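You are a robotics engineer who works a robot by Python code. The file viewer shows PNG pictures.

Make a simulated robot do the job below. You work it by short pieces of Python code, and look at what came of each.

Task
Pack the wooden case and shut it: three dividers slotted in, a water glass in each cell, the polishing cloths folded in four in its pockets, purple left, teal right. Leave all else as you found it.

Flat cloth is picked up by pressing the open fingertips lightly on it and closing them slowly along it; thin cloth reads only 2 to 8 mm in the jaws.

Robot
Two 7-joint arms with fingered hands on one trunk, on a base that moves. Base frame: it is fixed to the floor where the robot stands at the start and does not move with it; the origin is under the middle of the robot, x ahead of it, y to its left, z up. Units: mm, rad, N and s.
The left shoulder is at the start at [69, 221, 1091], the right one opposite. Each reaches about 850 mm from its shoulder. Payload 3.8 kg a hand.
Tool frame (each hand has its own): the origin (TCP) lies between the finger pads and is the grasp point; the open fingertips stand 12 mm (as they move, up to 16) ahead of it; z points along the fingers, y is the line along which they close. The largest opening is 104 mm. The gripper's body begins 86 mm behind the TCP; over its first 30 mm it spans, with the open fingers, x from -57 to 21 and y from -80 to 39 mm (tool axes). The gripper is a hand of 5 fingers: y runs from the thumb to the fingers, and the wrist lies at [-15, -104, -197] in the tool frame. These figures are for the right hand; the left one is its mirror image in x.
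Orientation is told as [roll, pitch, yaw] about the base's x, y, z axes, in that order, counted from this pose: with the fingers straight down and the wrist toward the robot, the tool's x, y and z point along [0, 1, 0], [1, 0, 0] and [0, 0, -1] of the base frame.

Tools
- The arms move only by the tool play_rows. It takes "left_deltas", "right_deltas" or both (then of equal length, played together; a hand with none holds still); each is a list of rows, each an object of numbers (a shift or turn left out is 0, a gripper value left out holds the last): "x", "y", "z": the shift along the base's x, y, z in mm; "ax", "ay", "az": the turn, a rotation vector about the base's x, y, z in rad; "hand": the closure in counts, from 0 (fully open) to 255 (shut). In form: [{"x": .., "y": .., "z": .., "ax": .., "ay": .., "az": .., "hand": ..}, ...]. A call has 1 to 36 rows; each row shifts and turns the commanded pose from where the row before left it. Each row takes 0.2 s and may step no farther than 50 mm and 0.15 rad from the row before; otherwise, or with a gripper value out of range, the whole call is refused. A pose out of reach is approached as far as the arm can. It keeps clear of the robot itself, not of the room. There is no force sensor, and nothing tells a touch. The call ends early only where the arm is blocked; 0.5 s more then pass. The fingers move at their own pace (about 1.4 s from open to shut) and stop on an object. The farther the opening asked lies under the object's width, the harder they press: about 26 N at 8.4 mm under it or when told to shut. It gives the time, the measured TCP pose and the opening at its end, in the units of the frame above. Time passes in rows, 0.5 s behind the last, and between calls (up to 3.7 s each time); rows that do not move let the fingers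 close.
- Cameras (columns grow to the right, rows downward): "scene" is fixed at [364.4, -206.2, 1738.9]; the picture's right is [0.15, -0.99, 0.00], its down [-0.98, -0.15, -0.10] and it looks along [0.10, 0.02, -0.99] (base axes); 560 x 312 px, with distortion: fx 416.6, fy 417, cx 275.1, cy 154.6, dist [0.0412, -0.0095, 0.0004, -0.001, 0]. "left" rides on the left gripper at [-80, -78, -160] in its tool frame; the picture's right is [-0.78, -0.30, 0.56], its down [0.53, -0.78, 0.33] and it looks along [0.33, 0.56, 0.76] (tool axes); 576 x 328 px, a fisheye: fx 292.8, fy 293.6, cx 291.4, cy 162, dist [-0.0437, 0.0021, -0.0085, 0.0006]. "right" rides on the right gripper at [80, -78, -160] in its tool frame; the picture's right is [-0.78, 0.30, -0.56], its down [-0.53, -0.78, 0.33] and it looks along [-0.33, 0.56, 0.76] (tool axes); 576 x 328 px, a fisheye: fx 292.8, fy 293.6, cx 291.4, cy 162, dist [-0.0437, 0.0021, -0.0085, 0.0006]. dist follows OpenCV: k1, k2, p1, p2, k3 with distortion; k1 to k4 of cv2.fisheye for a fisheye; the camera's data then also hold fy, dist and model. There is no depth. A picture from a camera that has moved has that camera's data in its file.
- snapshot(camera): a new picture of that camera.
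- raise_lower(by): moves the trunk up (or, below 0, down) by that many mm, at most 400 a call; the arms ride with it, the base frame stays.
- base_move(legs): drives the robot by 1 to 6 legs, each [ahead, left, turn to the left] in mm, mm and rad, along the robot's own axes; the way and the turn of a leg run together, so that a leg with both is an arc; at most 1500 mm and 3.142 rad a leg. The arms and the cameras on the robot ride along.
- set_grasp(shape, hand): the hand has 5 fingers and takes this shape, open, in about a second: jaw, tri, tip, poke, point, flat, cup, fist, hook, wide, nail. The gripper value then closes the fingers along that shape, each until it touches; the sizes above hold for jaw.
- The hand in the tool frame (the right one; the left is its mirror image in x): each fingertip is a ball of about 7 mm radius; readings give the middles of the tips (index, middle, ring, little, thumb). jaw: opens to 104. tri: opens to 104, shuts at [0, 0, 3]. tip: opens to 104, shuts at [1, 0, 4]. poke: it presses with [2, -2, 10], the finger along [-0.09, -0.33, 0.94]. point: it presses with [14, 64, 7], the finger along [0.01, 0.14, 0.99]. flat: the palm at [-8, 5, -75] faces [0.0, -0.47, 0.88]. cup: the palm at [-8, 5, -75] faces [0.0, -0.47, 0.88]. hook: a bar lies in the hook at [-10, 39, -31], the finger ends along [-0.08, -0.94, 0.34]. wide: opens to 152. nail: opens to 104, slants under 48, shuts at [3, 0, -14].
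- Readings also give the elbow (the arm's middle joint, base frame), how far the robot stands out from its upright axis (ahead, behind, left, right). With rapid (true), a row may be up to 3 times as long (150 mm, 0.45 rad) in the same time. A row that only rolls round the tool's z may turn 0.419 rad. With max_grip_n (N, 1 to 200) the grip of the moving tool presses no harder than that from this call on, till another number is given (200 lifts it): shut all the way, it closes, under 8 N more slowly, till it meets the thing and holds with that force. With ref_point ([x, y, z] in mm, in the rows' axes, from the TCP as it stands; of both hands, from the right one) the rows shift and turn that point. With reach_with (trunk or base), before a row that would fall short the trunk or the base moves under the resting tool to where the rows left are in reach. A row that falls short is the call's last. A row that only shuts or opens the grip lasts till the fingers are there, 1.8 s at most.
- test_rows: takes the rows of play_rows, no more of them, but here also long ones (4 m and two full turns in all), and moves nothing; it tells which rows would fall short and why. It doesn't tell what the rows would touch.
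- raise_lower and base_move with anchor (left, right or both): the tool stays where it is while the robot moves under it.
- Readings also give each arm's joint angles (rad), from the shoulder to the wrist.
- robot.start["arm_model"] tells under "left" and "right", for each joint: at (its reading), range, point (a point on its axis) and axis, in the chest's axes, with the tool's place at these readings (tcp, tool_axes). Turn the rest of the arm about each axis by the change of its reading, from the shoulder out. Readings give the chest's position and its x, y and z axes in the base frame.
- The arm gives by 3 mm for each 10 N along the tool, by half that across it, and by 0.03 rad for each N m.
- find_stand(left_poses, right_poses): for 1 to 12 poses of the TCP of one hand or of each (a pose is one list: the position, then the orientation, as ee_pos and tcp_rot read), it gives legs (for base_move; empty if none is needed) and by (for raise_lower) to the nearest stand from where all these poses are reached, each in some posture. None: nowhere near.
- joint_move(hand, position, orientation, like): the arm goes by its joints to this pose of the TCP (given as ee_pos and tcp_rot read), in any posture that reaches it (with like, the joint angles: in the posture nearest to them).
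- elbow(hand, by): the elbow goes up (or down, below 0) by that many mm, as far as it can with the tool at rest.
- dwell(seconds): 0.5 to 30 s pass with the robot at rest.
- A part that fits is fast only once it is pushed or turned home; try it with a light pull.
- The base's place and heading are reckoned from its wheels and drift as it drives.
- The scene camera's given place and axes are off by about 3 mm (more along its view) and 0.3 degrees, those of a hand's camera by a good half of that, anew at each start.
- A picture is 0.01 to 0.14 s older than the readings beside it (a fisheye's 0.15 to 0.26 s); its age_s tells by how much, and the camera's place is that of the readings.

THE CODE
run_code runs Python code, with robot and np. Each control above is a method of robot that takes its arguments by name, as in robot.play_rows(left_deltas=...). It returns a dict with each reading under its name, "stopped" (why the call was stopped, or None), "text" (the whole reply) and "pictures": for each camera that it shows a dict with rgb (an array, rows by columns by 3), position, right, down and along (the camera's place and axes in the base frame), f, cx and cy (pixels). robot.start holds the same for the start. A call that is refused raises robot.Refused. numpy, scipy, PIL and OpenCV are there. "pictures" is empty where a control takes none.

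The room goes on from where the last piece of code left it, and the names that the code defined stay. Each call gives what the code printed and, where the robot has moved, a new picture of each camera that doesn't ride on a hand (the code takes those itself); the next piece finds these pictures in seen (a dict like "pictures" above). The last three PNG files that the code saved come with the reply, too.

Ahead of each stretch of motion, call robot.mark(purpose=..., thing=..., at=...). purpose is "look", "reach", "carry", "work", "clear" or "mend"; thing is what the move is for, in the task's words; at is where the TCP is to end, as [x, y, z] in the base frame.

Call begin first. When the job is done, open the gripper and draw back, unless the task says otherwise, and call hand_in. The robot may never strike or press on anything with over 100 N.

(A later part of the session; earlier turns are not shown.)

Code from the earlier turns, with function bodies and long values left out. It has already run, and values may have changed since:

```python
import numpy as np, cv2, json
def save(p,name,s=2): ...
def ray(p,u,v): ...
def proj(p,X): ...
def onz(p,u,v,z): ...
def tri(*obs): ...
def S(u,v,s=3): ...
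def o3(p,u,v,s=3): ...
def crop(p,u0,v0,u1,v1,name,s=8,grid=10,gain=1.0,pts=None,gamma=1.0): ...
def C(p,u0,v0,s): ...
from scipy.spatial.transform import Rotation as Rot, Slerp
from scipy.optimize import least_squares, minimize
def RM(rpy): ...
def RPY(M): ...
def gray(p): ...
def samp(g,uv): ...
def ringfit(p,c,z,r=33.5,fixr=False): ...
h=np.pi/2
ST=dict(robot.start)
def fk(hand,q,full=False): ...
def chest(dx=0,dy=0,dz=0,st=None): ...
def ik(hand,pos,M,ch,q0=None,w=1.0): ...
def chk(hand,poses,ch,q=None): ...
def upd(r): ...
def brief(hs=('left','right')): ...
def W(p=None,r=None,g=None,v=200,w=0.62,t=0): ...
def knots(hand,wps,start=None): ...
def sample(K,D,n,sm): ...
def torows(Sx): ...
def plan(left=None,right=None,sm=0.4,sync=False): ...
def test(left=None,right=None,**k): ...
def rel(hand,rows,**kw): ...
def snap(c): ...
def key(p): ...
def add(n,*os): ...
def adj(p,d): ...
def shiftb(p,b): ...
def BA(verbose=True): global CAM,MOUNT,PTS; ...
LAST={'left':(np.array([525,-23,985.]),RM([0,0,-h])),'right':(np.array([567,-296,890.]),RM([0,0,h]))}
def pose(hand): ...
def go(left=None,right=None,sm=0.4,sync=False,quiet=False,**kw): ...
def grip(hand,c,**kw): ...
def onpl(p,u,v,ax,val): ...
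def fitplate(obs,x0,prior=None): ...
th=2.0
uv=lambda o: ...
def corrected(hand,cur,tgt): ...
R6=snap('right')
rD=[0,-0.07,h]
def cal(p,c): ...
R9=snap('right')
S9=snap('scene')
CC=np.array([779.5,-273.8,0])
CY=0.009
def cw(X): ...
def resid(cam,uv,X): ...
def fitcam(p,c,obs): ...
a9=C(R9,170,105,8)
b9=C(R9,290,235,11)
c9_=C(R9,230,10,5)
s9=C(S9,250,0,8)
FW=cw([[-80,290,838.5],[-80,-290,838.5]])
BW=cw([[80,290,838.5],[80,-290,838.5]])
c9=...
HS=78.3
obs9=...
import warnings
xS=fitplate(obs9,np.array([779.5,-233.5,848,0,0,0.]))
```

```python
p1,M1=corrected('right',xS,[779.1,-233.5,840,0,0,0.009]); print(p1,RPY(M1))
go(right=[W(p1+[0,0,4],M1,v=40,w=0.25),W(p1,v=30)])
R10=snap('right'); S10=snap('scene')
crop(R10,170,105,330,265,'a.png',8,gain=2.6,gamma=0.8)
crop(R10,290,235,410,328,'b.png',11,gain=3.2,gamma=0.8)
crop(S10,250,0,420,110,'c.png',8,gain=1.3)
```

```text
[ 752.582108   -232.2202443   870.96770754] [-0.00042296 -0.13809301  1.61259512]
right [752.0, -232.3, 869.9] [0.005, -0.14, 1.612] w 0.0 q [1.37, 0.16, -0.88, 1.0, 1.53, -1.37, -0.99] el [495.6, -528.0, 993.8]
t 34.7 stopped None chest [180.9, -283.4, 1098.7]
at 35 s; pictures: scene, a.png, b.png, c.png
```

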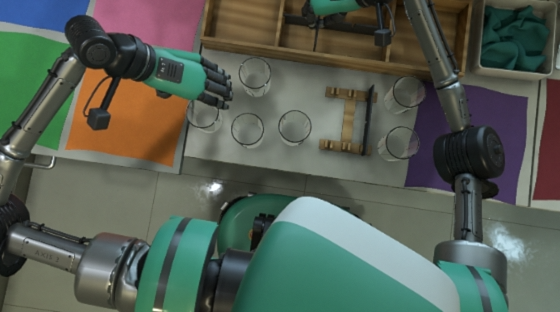

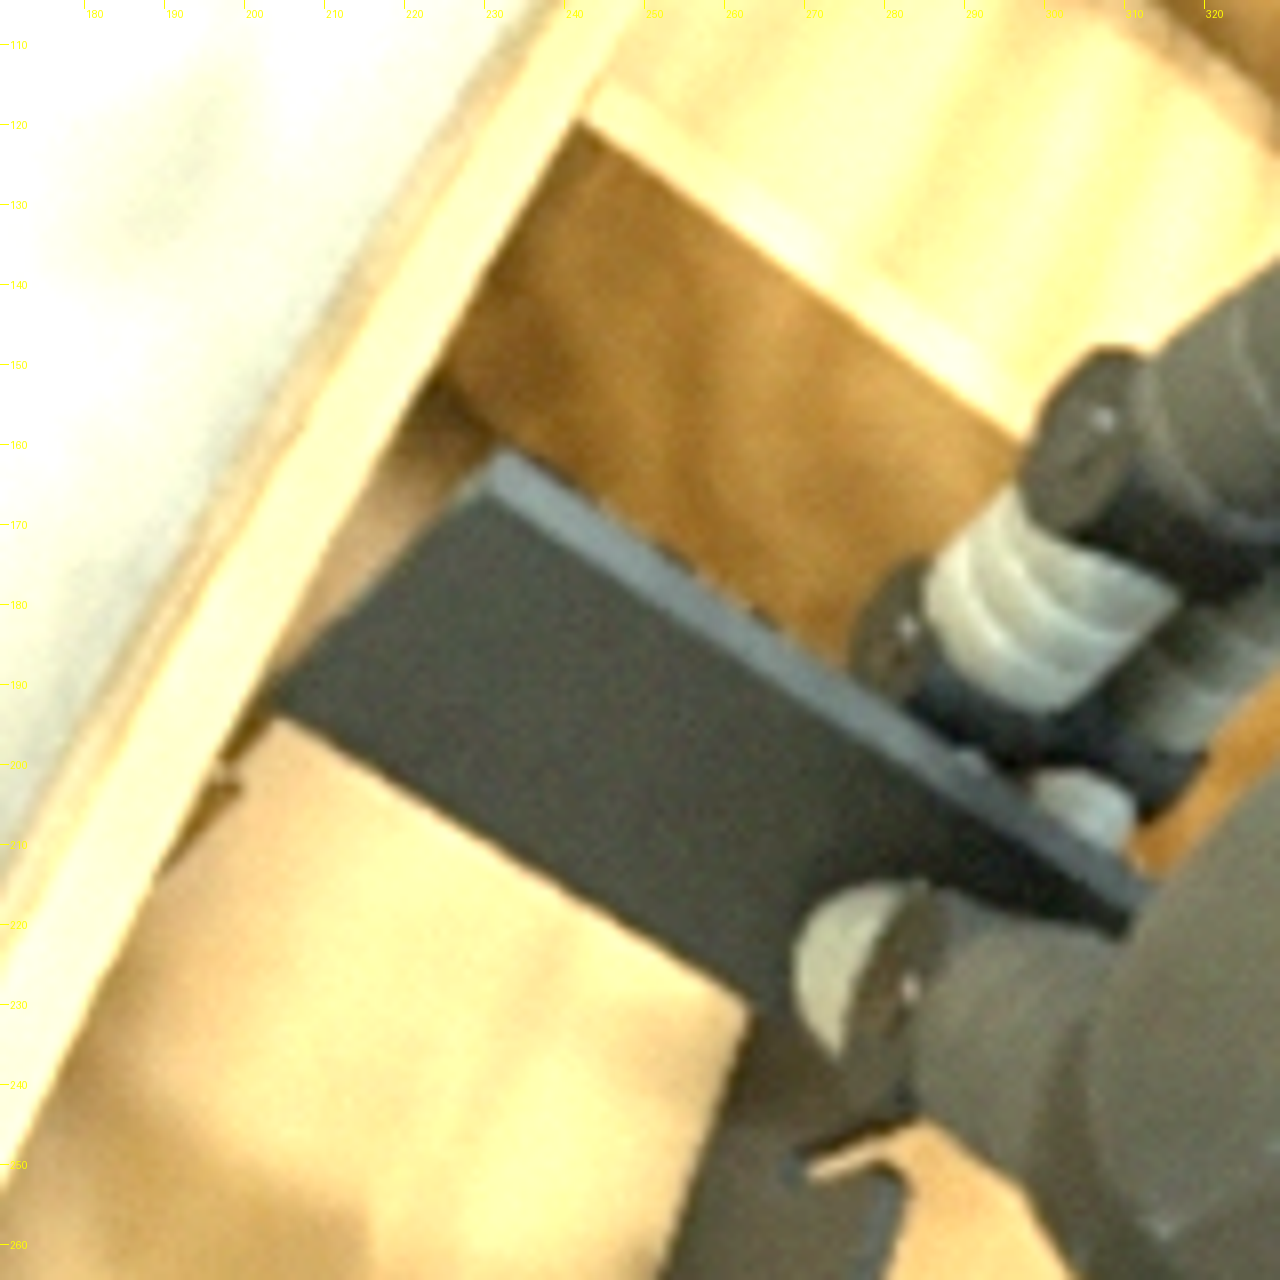

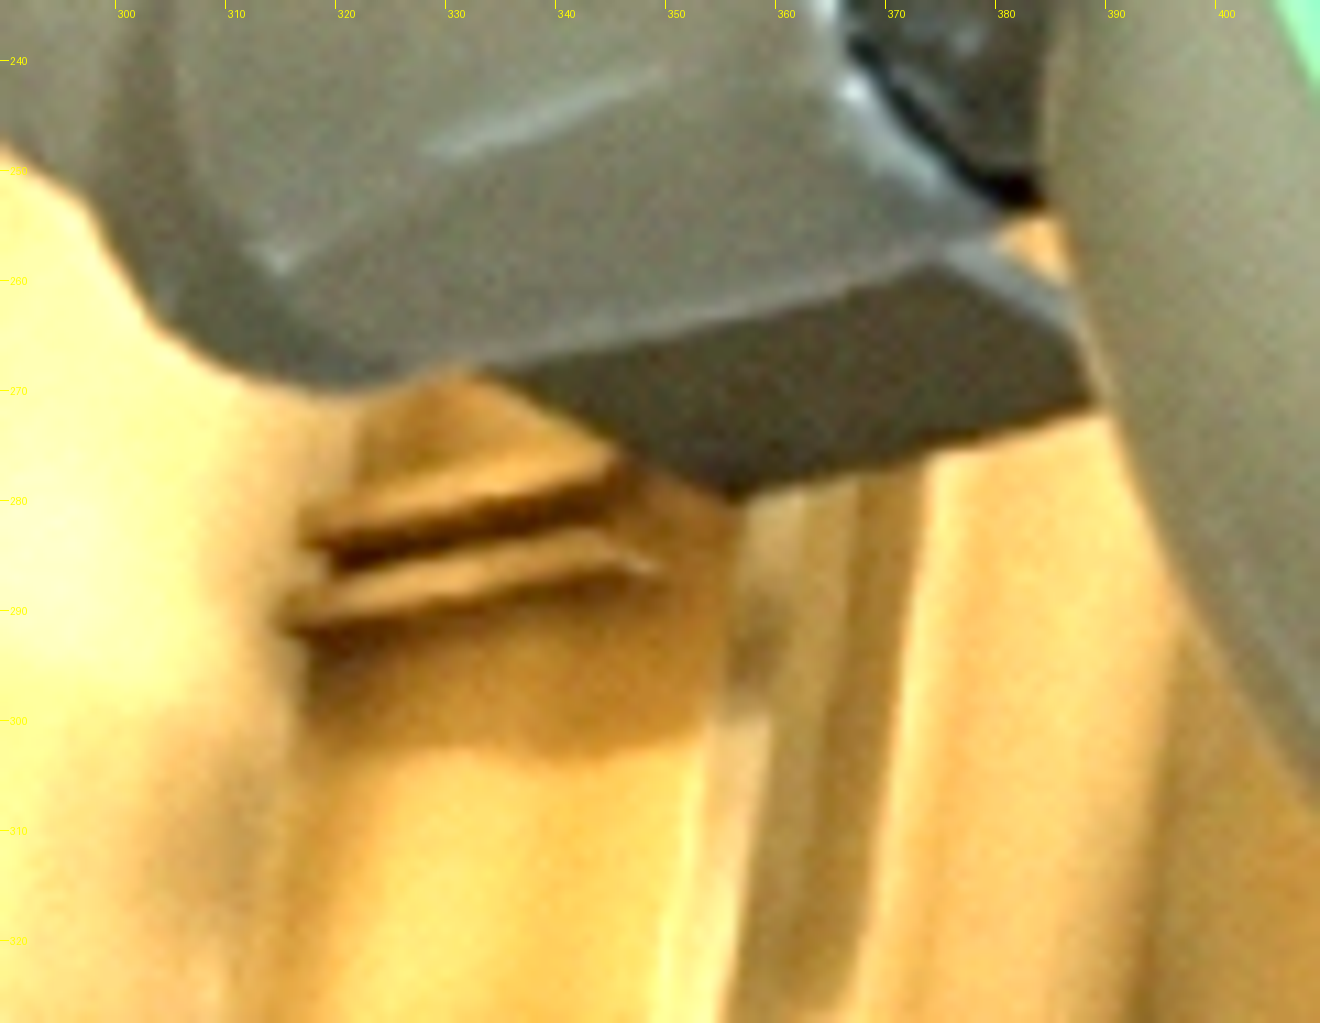

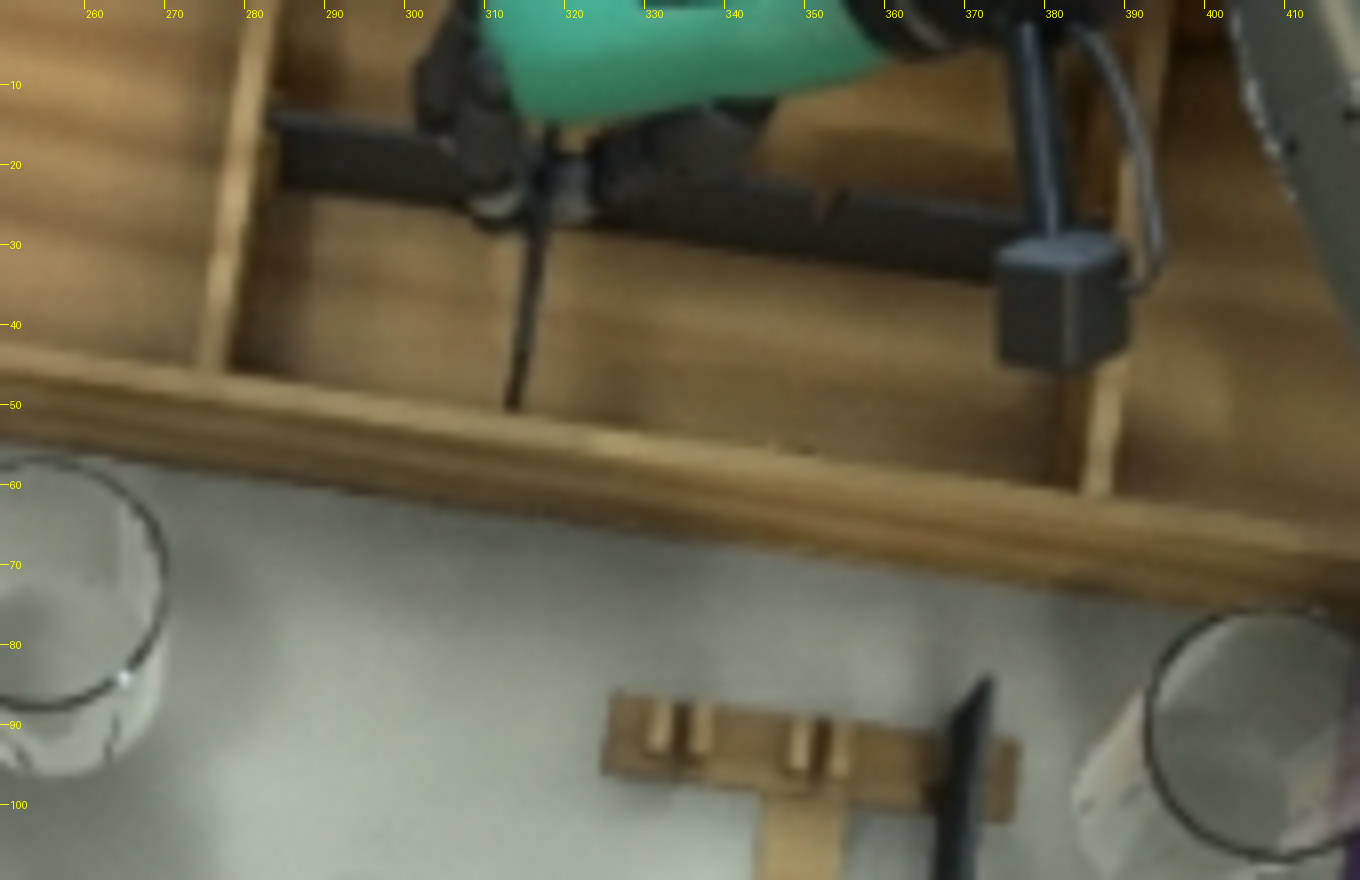

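```python
a=C(R10,170,105,8); b=C(R10,290,235,11); s=C(S10,250,0,8)
c10=fitcam(R10,'right',[(a(580,120),cw([-80,120.6,838.5])),(a(0,1195),FW),(a(222,772),cw([-77.5,34.6,830])),(b(642,567),cw([77.5,34.6,830])),(b(745,520),BW),(b(722,1020),BW),(a(1020,447),cw([[-80,120.6,838.5],[80,120.6,838.5]])),(b(450,530),cw([[77.5,40.3,786],[77.5,40.3,830]]))])
ob=[(c10,)+o[1:] for o in obs9[:8]]+[(CAM['sc'],uv(s(512,412)),[-HS,0,0],.7)]
xS=fitplate(ob,np.array([779.5,-233.5,840,0,0,0.])); print(xS.round(3))
if np.linalg.norm(xS[:2]-[779.1,-233.5])<2.5 and np.abs(xS[3:]-[0,0,.009]).max()<0.03:
    p1,M1=corrected('right',xS,[779.1,-233.5,xS[2],0,0,0.009])
    go(right=[W(p1-[0,0,1],M1,v=10,w=.2),W(p1+[0,0,-22],v=25),W(p1+[0,0,786-xS[2]-3],v=35)])
    print(LAST['right'][0])
    R11=snap('right'); save(R11,'a.png',3); crop(snap('scene'),250,0,420,110,'c.png',8,gain=1.3)
```

```text
cam res [-0.7 -0.9  0.4  0.3  1.1  1.6 -0.4  1.2 -4.4  1.5 -1.9] corr [-1.577  1.51  -0.541  0.002 -0.     0.008]
res [-0.4  0.4  0.2 -0.2 -0.4  0.6 -0.4 -0.1  0.5  0.9 -0.1 -0.5 -0.7 -0.1]
[ 779.112 -232.709  837.338    0.009    0.009    0.008]
right [752.8, -233.1, 836.6] [-0.02, -0.143, 1.615] w 0.0 q [1.33, 0.16, -0.92, 0.97, 1.54, -1.3, -1.06] el [488.9, -527.2, 980.0]
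t 37.3 stopped None chest [177.3, -283.5, 1099.1]
[ 752.05361879 -232.76639359  815.96739135]
at 37 s; pictures: scene, a.png, c.png
```

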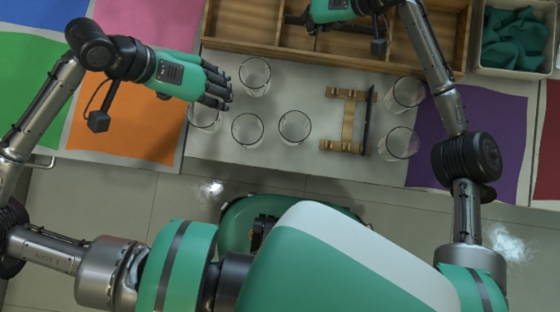

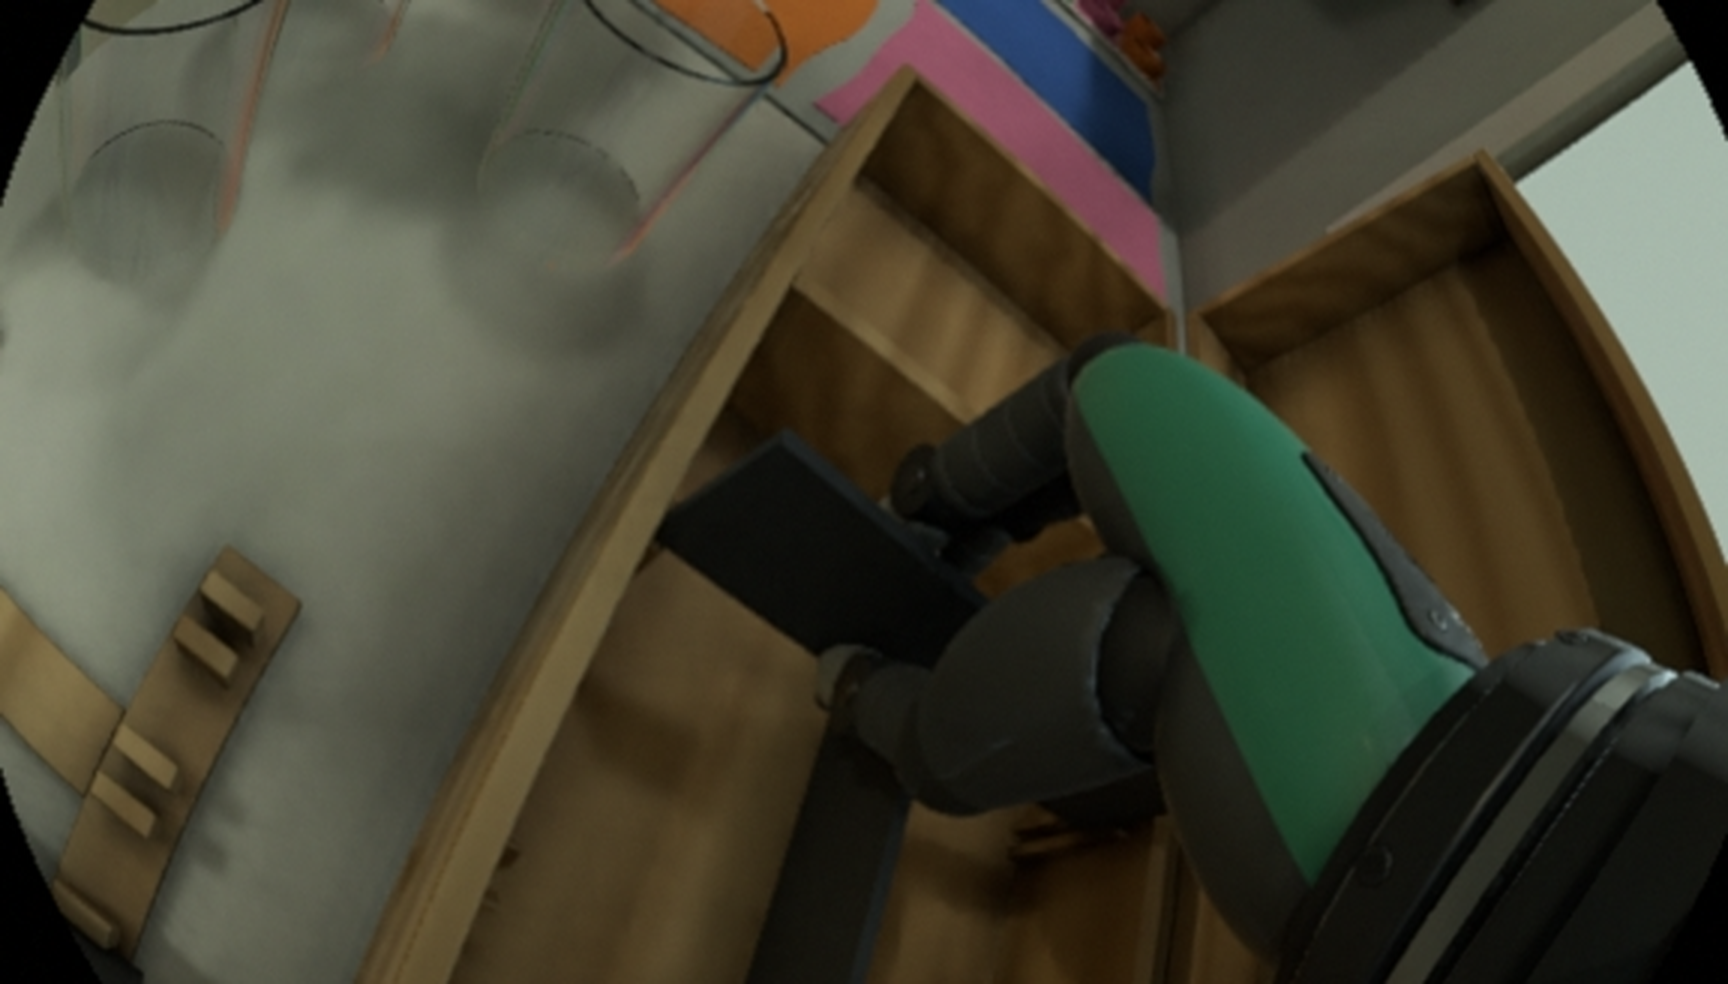

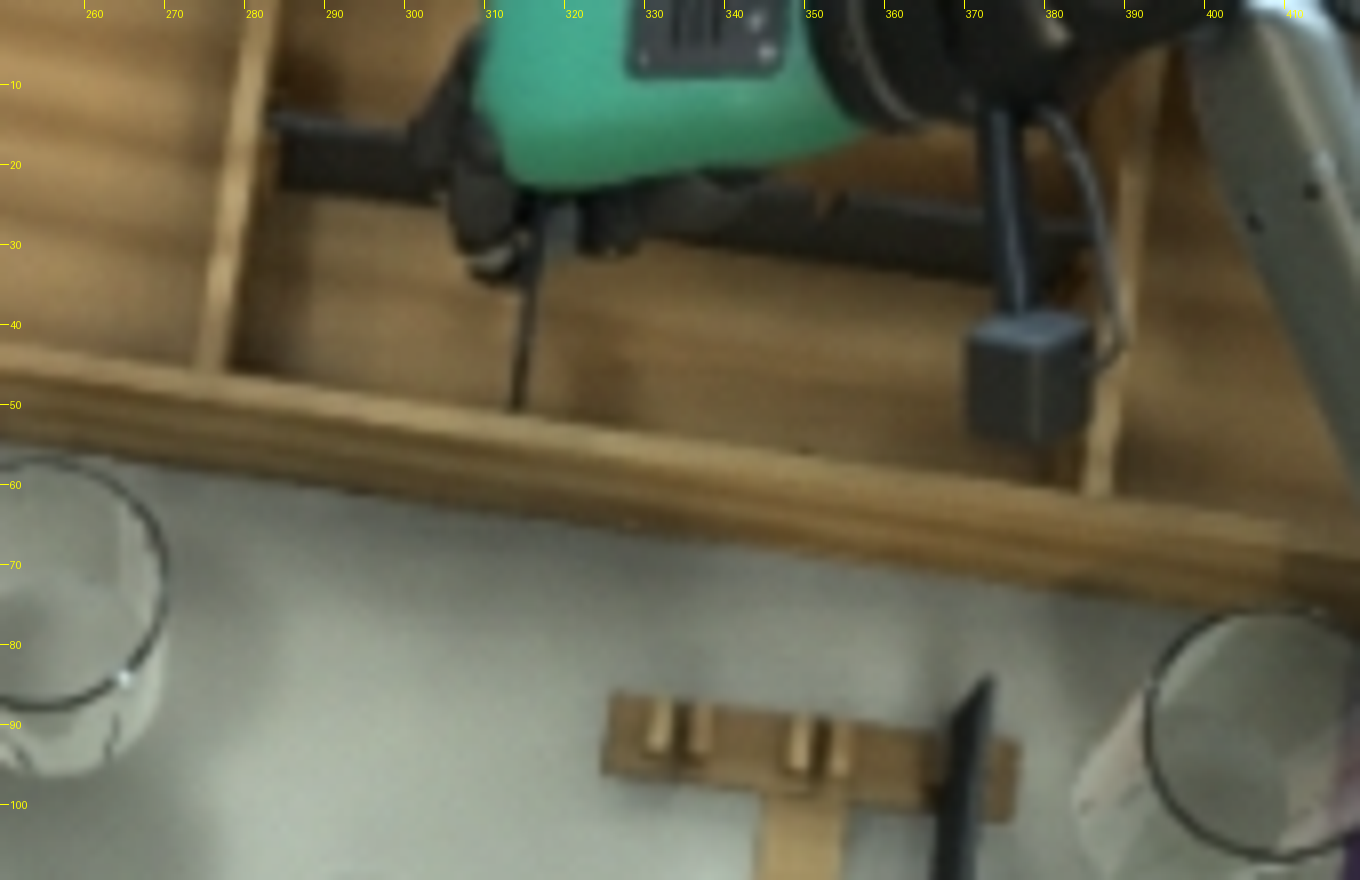

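```python
crop(R11,180,120,340,260,'a.png',9,gain=3.0,gamma=0.75)
crop(R11,310,245,410,310,'b.png',12,gain=3.6,gamma=0.75)
crop(R6,150,270,240,328,'c.png',12,gain=2.6,gamma=0.8)
print(ST['right_fingertips'])
```

```text
[[9.6, 5.3, 4.3], [-8.4, 5.1, 3.9], [-24.7, -4.6, -66.2], [-36.8, -4.9, -71.2], [0.1, -6.7, 1.4]]
at 37 s; pictures: a.png, b.png, c.png
```

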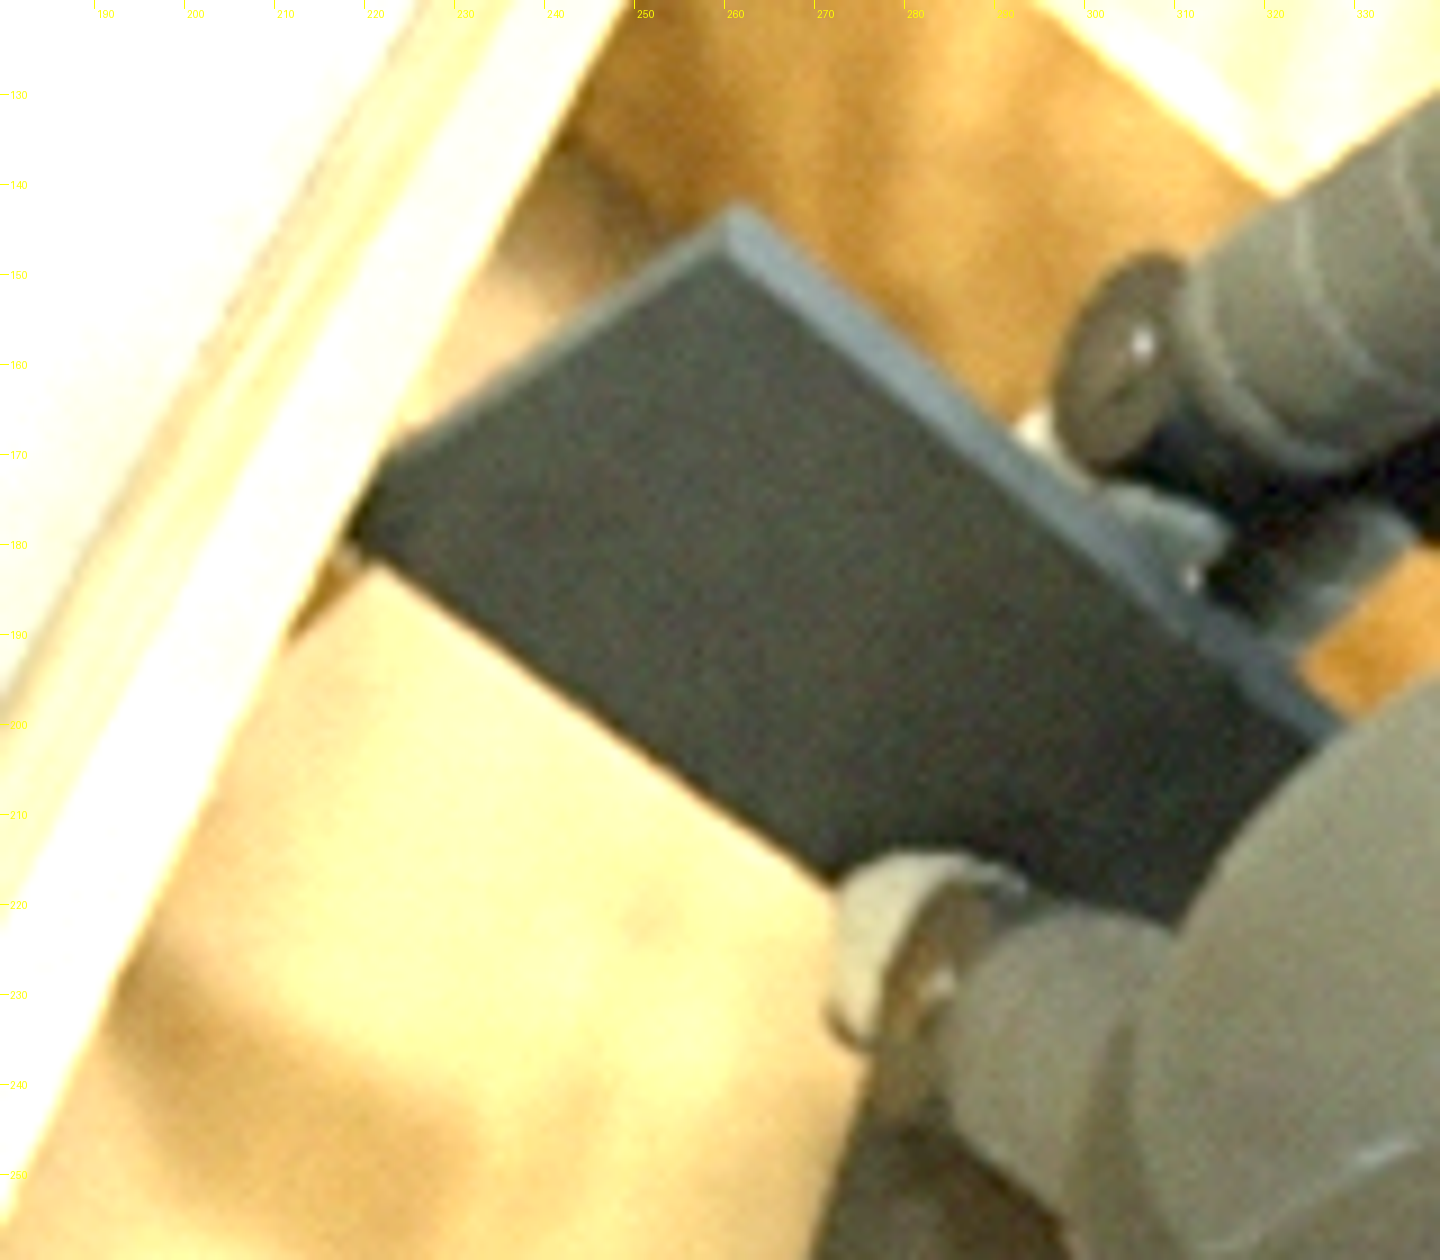

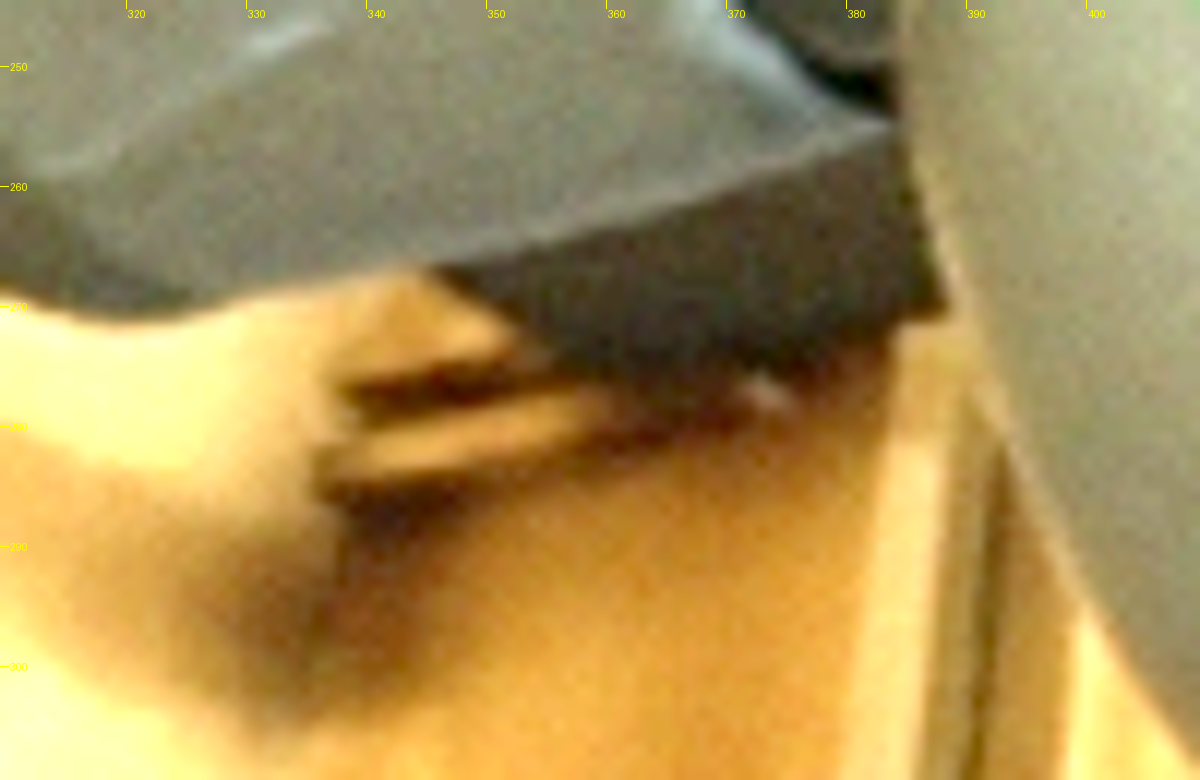

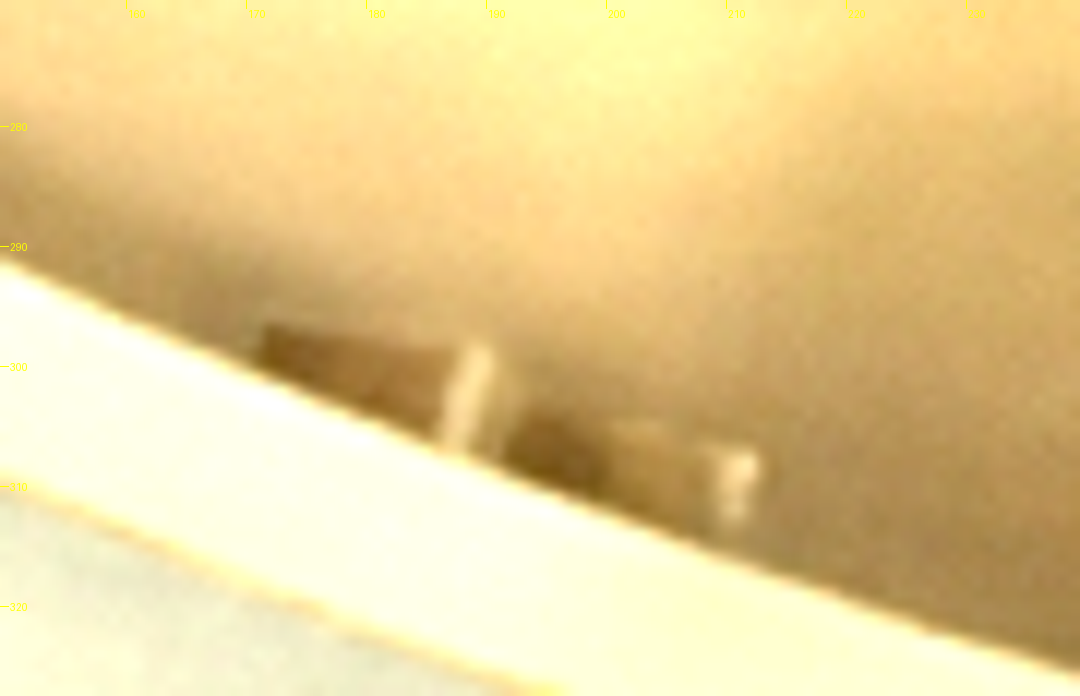

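```python
robot.mark(purpose='mend',thing='short divider',at=[752,-233,838])
rel('right',[{'z':5},{'z':7},{'z':6},{'z':3}]); LAST['right']=(LAST['right'][0]+[0,0,21],LAST['right'][1])
R12=snap('right'); S12=snap('scene'); save(R12,'c.png',3)
crop(R12,180,120,340,260,'a.png',9,gain=2.4,gamma=0.75)
crop(R12,310,245,410,328,'b.png',12,gain=3.2,gamma=0.75)
print(ST['right_fingertips'],LAST['right'][0])
```

```text
right [753.1, -233.7, 838.0] [-0.01, -0.131, 1.613] w 0.0 q [1.33, 0.16, -0.92, 0.98, 1.53, -1.32, -1.04] el [490.6, -529.1, 979.2]
t 38.3 stopped None chest [181.3, -282.6, 1098.7]
[[9.6, 5.3, 4.3], [-8.4, 5.1, 3.9], [-24.7, -4.6, -66.2], [-36.8, -4.9, -71.2], [-0.3, -8.5, 1.6]] [ 752.05361879 -232.76639359  836.96739135]
at 38 s; pictures: scene, c.png, a.png, b.png
```

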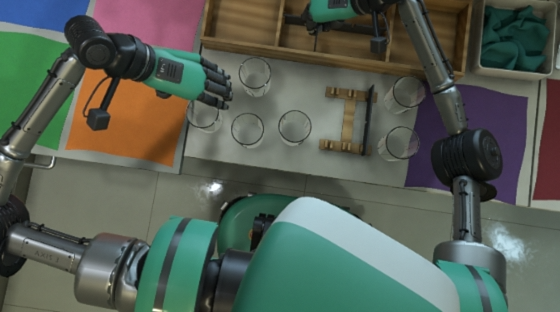

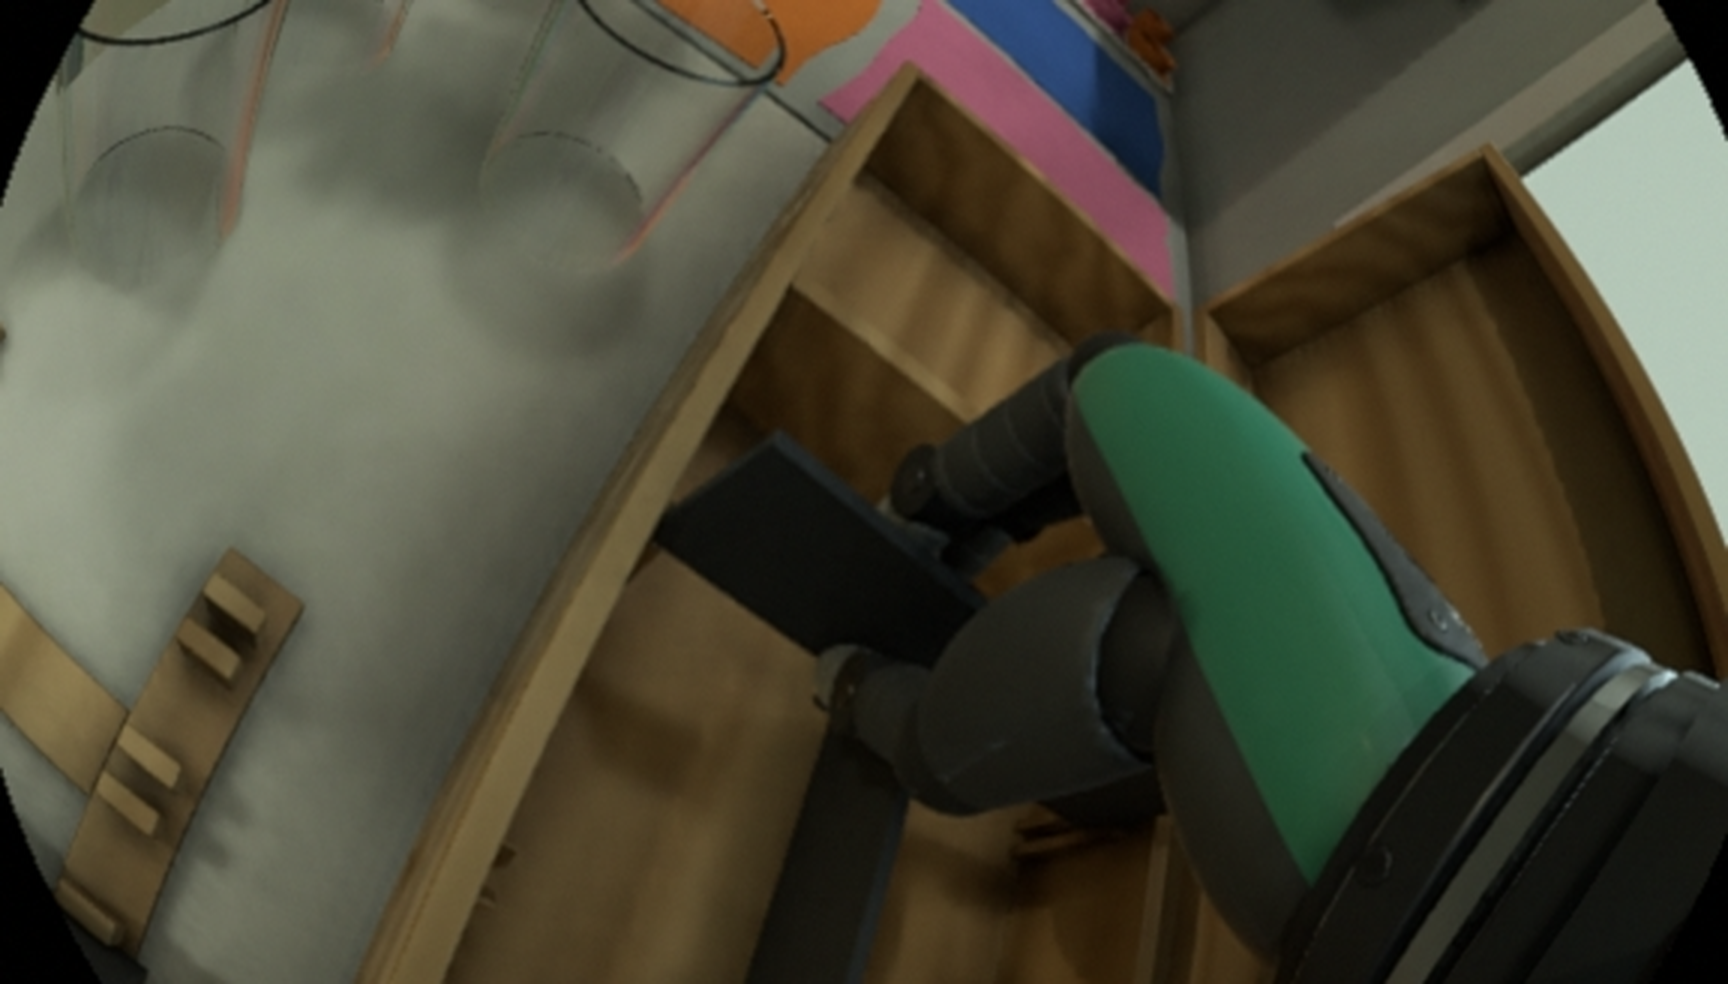

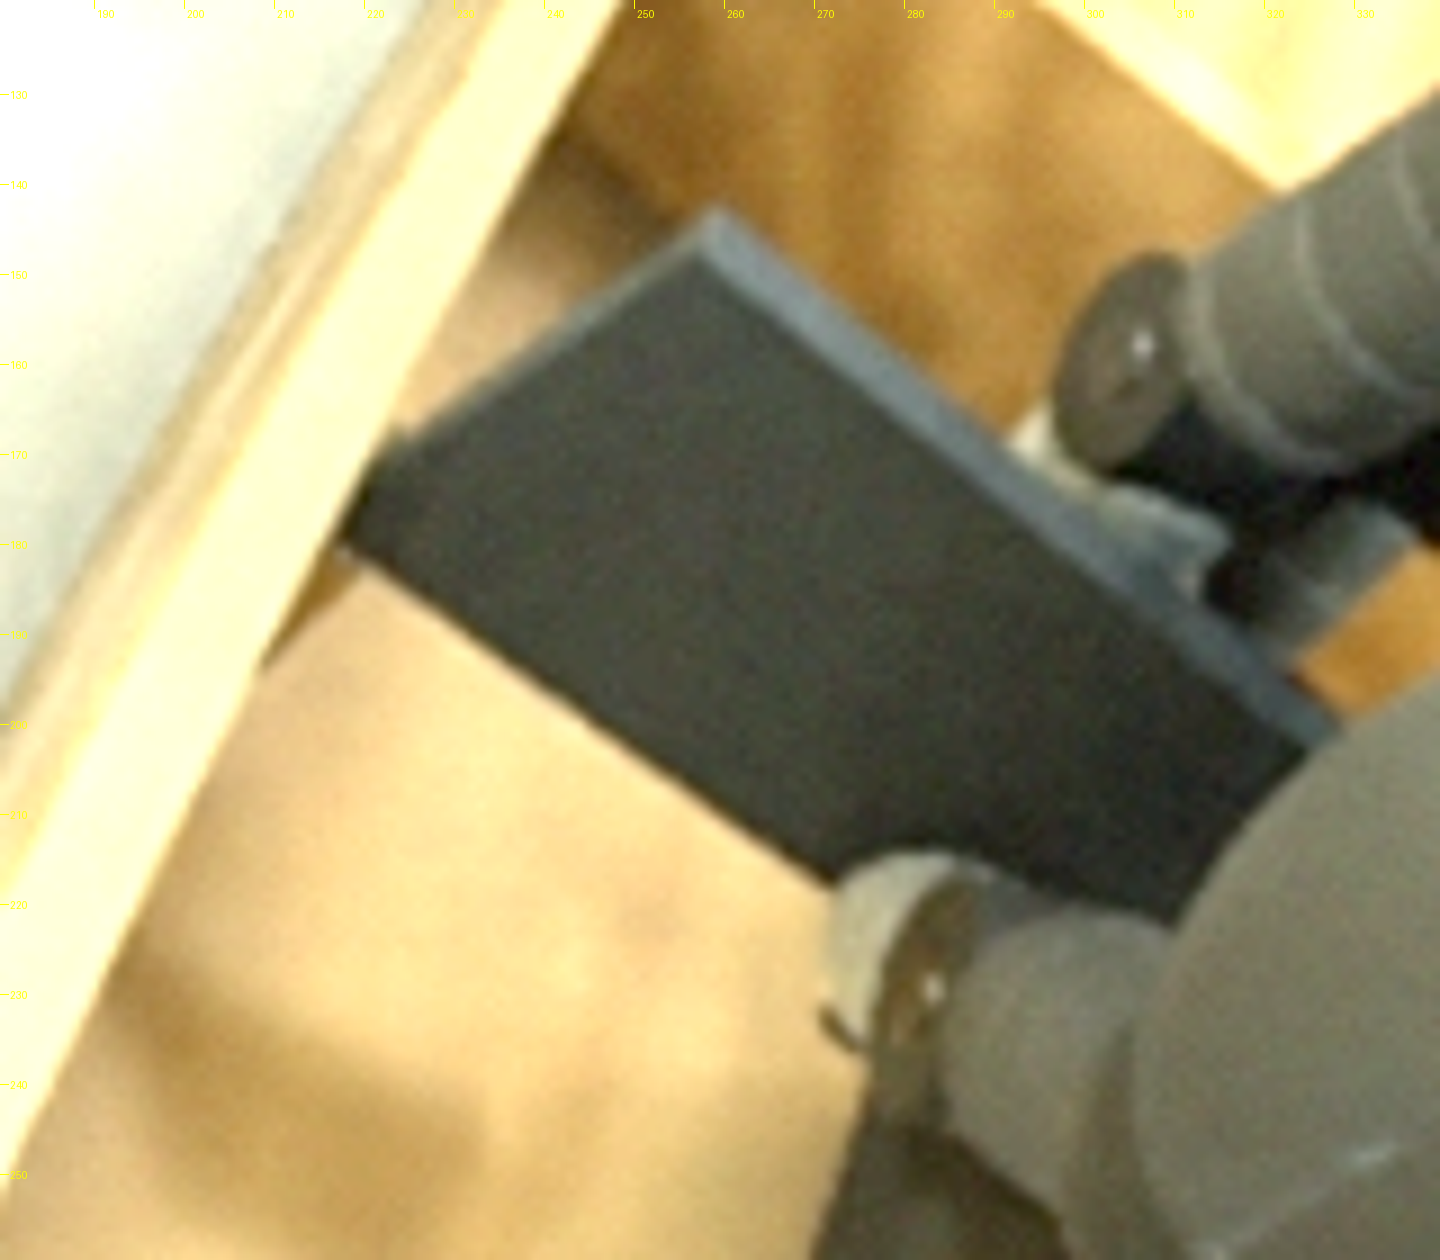

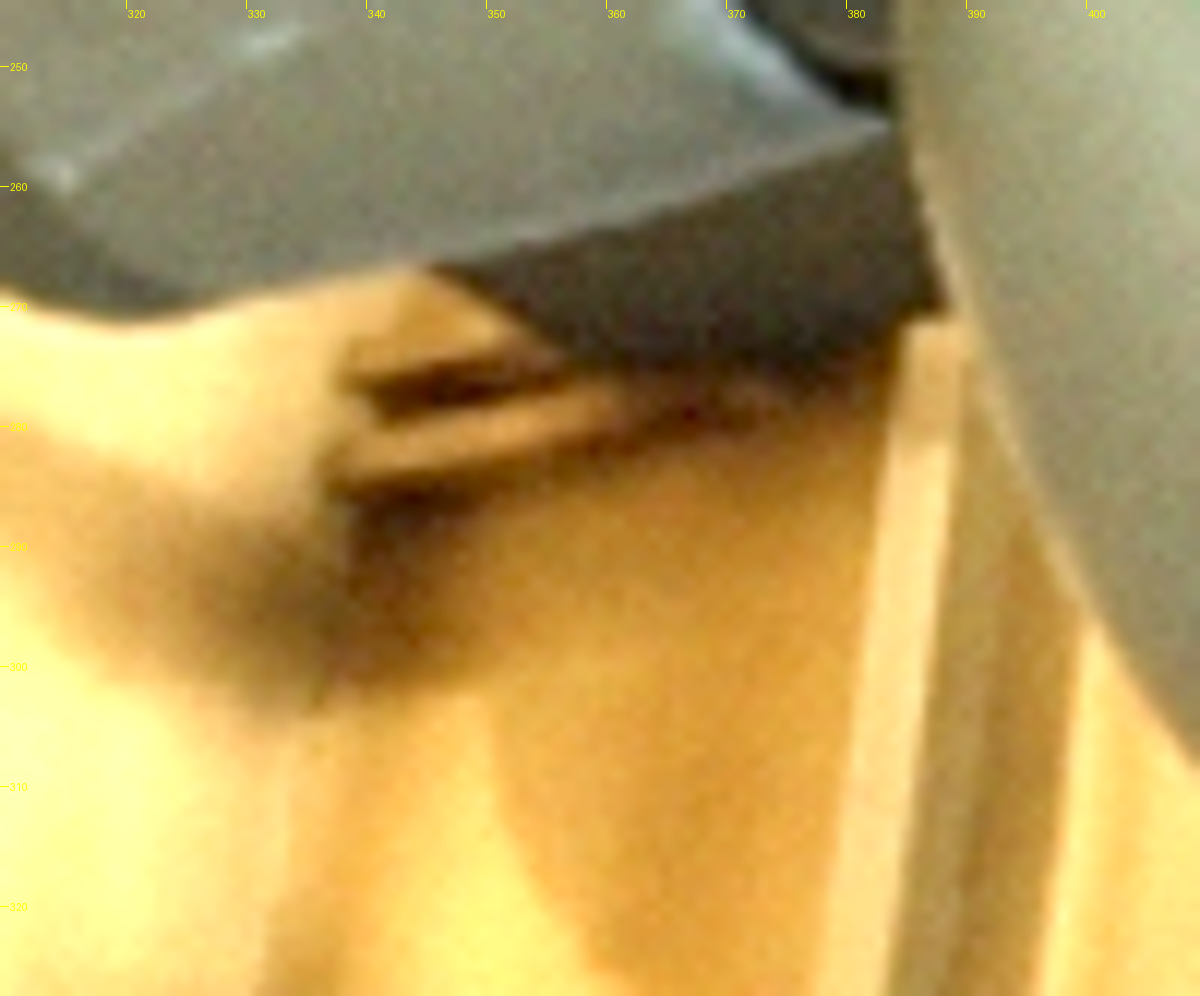

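```python
a=C(R12,180,120,9); b=C(R12,310,245,12)
c12=fitcam(R12,'right',[(o3(R12,790,287),cw([-80,120.6,838.5])),(a(0,1215),FW),(a(615,0),FW),(o3(R12,440,980),FW),(o3(R12,917,80),FW),(a(1270,190),cw([[-80,120.6,838.5],[80,120.6,838.5]])),(b(450,385),cw([[76,40.3,786],[76,40.3,830]])),(b(775,395),cw([[70,34.6,830],[85,34.6,830]]))])
print('back wall',onz(c12,*b(900,340)[1:],838.5),onz(c12,*b(815,990)[1:],838.5),onz(c12,*o3(R12,1172,305)[1:],838.5))
E=lambda *v:np.array(v,float)
ob=[(c12,uv(a(700,250)),[-HS,-th,45],1),(c12,uv(a(718,205)),[-HS,th,45],1),(c12,uv(a(345,540)),E([-HS,-th,0],[HS,-th,0]),1),(c12,uv(a(835,888)),E([-HS,-th,0],[HS,-th,0]),1),(c12,uv(a(1335,712)),E([-HS,th,45],[HS,th,45]),1),
(c12,uv(a(420,425)),E([-HS,th,0],[-HS,th,45]),1),(c12,uv(b(430,265)),E([-HS,-th,0],[HS,-th,0]),1),(c12,uv(b(540,345)),E([-HS,-th,0],[HS,-th,0]),1),(c12,uv(b(945,315)),E([HS,-th,0],[HS,-th,45]),1)]
xS=fitplate(ob,np.array([779.5,-233.5,830,0,0.15,0.]),prior=np.array([0,.3,0,10,0,20])); print(xS.round(3))
Rm=Rot.from_rotvec(xS[3:]).as_matrix()
for X in ([-HS,0,0],[HS,0,0],[-HS,0,45],[HS,0,45],[0,0,0]): print(X,(Rm@X+xS[:3]).round(1))
p,M=pose('right')
for t in ST['right_fingertips']: print('tip in plate',(Rm.T@(p+M@t-xS[:3])).round(1),(p+M@t).round(1))
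```

```text
cam res [-0.4 -0.2 -1.   0.5  0.5 -0.2  0.2 -0.7 -0. ] corr [-2.132  0.111 -2.016 -0.002 -0.004  0.001]
back wall [ 860.05004359 -234.63693979  838.5       ] [ 861.28403221 -284.01347621  838.5       ] [856.06240497  17.90078512 838.5       ]
res [-0.1 -0.1  0.1 -0.1  0.3 -0.2 -0.2 -0.1 -0.3  0.5  0.  -0.  -0.2 -0.  -0.3 -0.   0.3]
[ 777.962 -234.301  822.463   -0.032    0.096    0.015]
[-78.3, 0, 0] [ 700.  -235.4  830. ]
[78.3, 0, 0] [ 855.9 -233.2  815. ]
[-78.3, 0, 45] [ 704.3 -233.9  874.7]
[78.3, 0, 45] [ 860.2 -231.8  859.7]
[0, 0, 0] [ 778.  -234.3  822.5]
tip in plate [-36.1   6.8   8.1] [ 742.7 -227.7  833.7]
tip in plate [-18.3   7.   10.3] [ 760.7 -227.2  834.2]
tip in plate [ -8.6 -13.5  79.3] [ 777.2 -245.3  902.6]
tip in plate [  3.  -14.3  85.4] [ 789.3 -245.7  907.6]
tip in plate [-26.   -7.    9.6] [ 753.1 -241.3  834.7]
at 38 s; pictures: none, as the robot has not moved
```

```python
a=C(R10,170,105,8); b=C(R10,290,235,11); s=C(S10,250,0,8)
c10=fitcam(R10,'right',[(a(580,120),cw([-80,120.6,838.5])),(a(0,1195),FW),(a(222,772),cw([-77.5,34.6,830])),(b(642,567),cw([77.5,34.6,830])),(b(745,520),BW),(b(648,1020),BW),(a(1020,447),cw([[-80,120.6,838.5],[80,120.6,838.5]])),(b(450,530),cw([[77.5,40.3,786],[77.5,40.3,830]]))])
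ob=[(c10,)+o[1:] for o in obs9[:8]]+[(CAM['sc'],uv(s(512,412)),[-HS,0,0],.7)]
x10=fitplate(ob,np.array([779.5,-233.5,840,0,0,0.])); print(x10.round(3))
# front ribs from several views
r6=C(R6,150,270,12); 
c6=fitcam(R6,'right',[(o3(R6,152,697),cw([-80,120.6,838.5])),(o3(R6,577,95),cw([80,120.6,838.5])),(r6(0,262),FW),(r6(1080,672),FW),(o3(R6,0,575),FW),(o3(R6,1060,385),BW),(o3(R6,1240,960),cw([[-80,-120.6,838.5],[80,-120.6,838.5]]))])
for nm,o in dict(r1=r6(482,348),r1b=r6(458,440),r2=r6(742,455),r2b=r6(735,520),r1bot=r6(265,328)).items(): print(nm,onz(c6,*o[1:],830 if nm!='r1bot' else 786).round(1))
print(tri((c6,)+r6(742,455)[1:],(c9,)+a9(222,835)[1:]),tri((c6,)+r6(482,348)[1:],(c9,)+a9(268,722)[1:]),tri((c6,)+r6(742,455)[1:],(c10,)+a(240,782)[1:]))
crop(R12,200,150,250,200,'a.png',20,gain=2.4,gamma=0.7)
crop(R10,180,175,230,225,'b.png',20,gain=2.0,gamma=0.7)
crop(R9,180,175,230,225,'c.png',20,gain=2.0,gamma=0.7)
```

```text
cam res [-0.5 -0.6 -0.2  0.2  0.7 -0.2 -0.5 -0.5  0.1  1.  -1.4] corr [-0.778  0.397 -2.154 -0.001 -0.002  0.   ]
res [-0.4  0.4  0.1 -0.2 -0.2  0.6 -0.4 -0.   0.6  0.8 -0.1 -0.5 -0.4 -0.2]
[ 779.165 -233.217  838.96     0.003    0.002    0.011]
cam res [-0.   1.1  0.1 -2.7  0.6  0.7  0.7 -4.1 -1.4] corr [ 1.451  0.629  2.129 -0.005 -0.007  0.005]
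r1 [ 703.9 -227.3  830. ]
r1b [ 699.7 -227.5  830. ]
r2 [ 703.6 -239.1  830. ]
r2b [ 700.8 -239.7  830. ]
r1bot [ 703.2 -226.2  786. ]
(array([ 703.7, -239.5,  828.7]), [0.0, 0.0]) (array([ 703.6, -227.3,  829.9]), [0.3, 0.3]) (array([ 703.4, -239.2,  829.7]), [0.2, 0.2])
at 38 s; pictures: a.png, b.png, c.png
```

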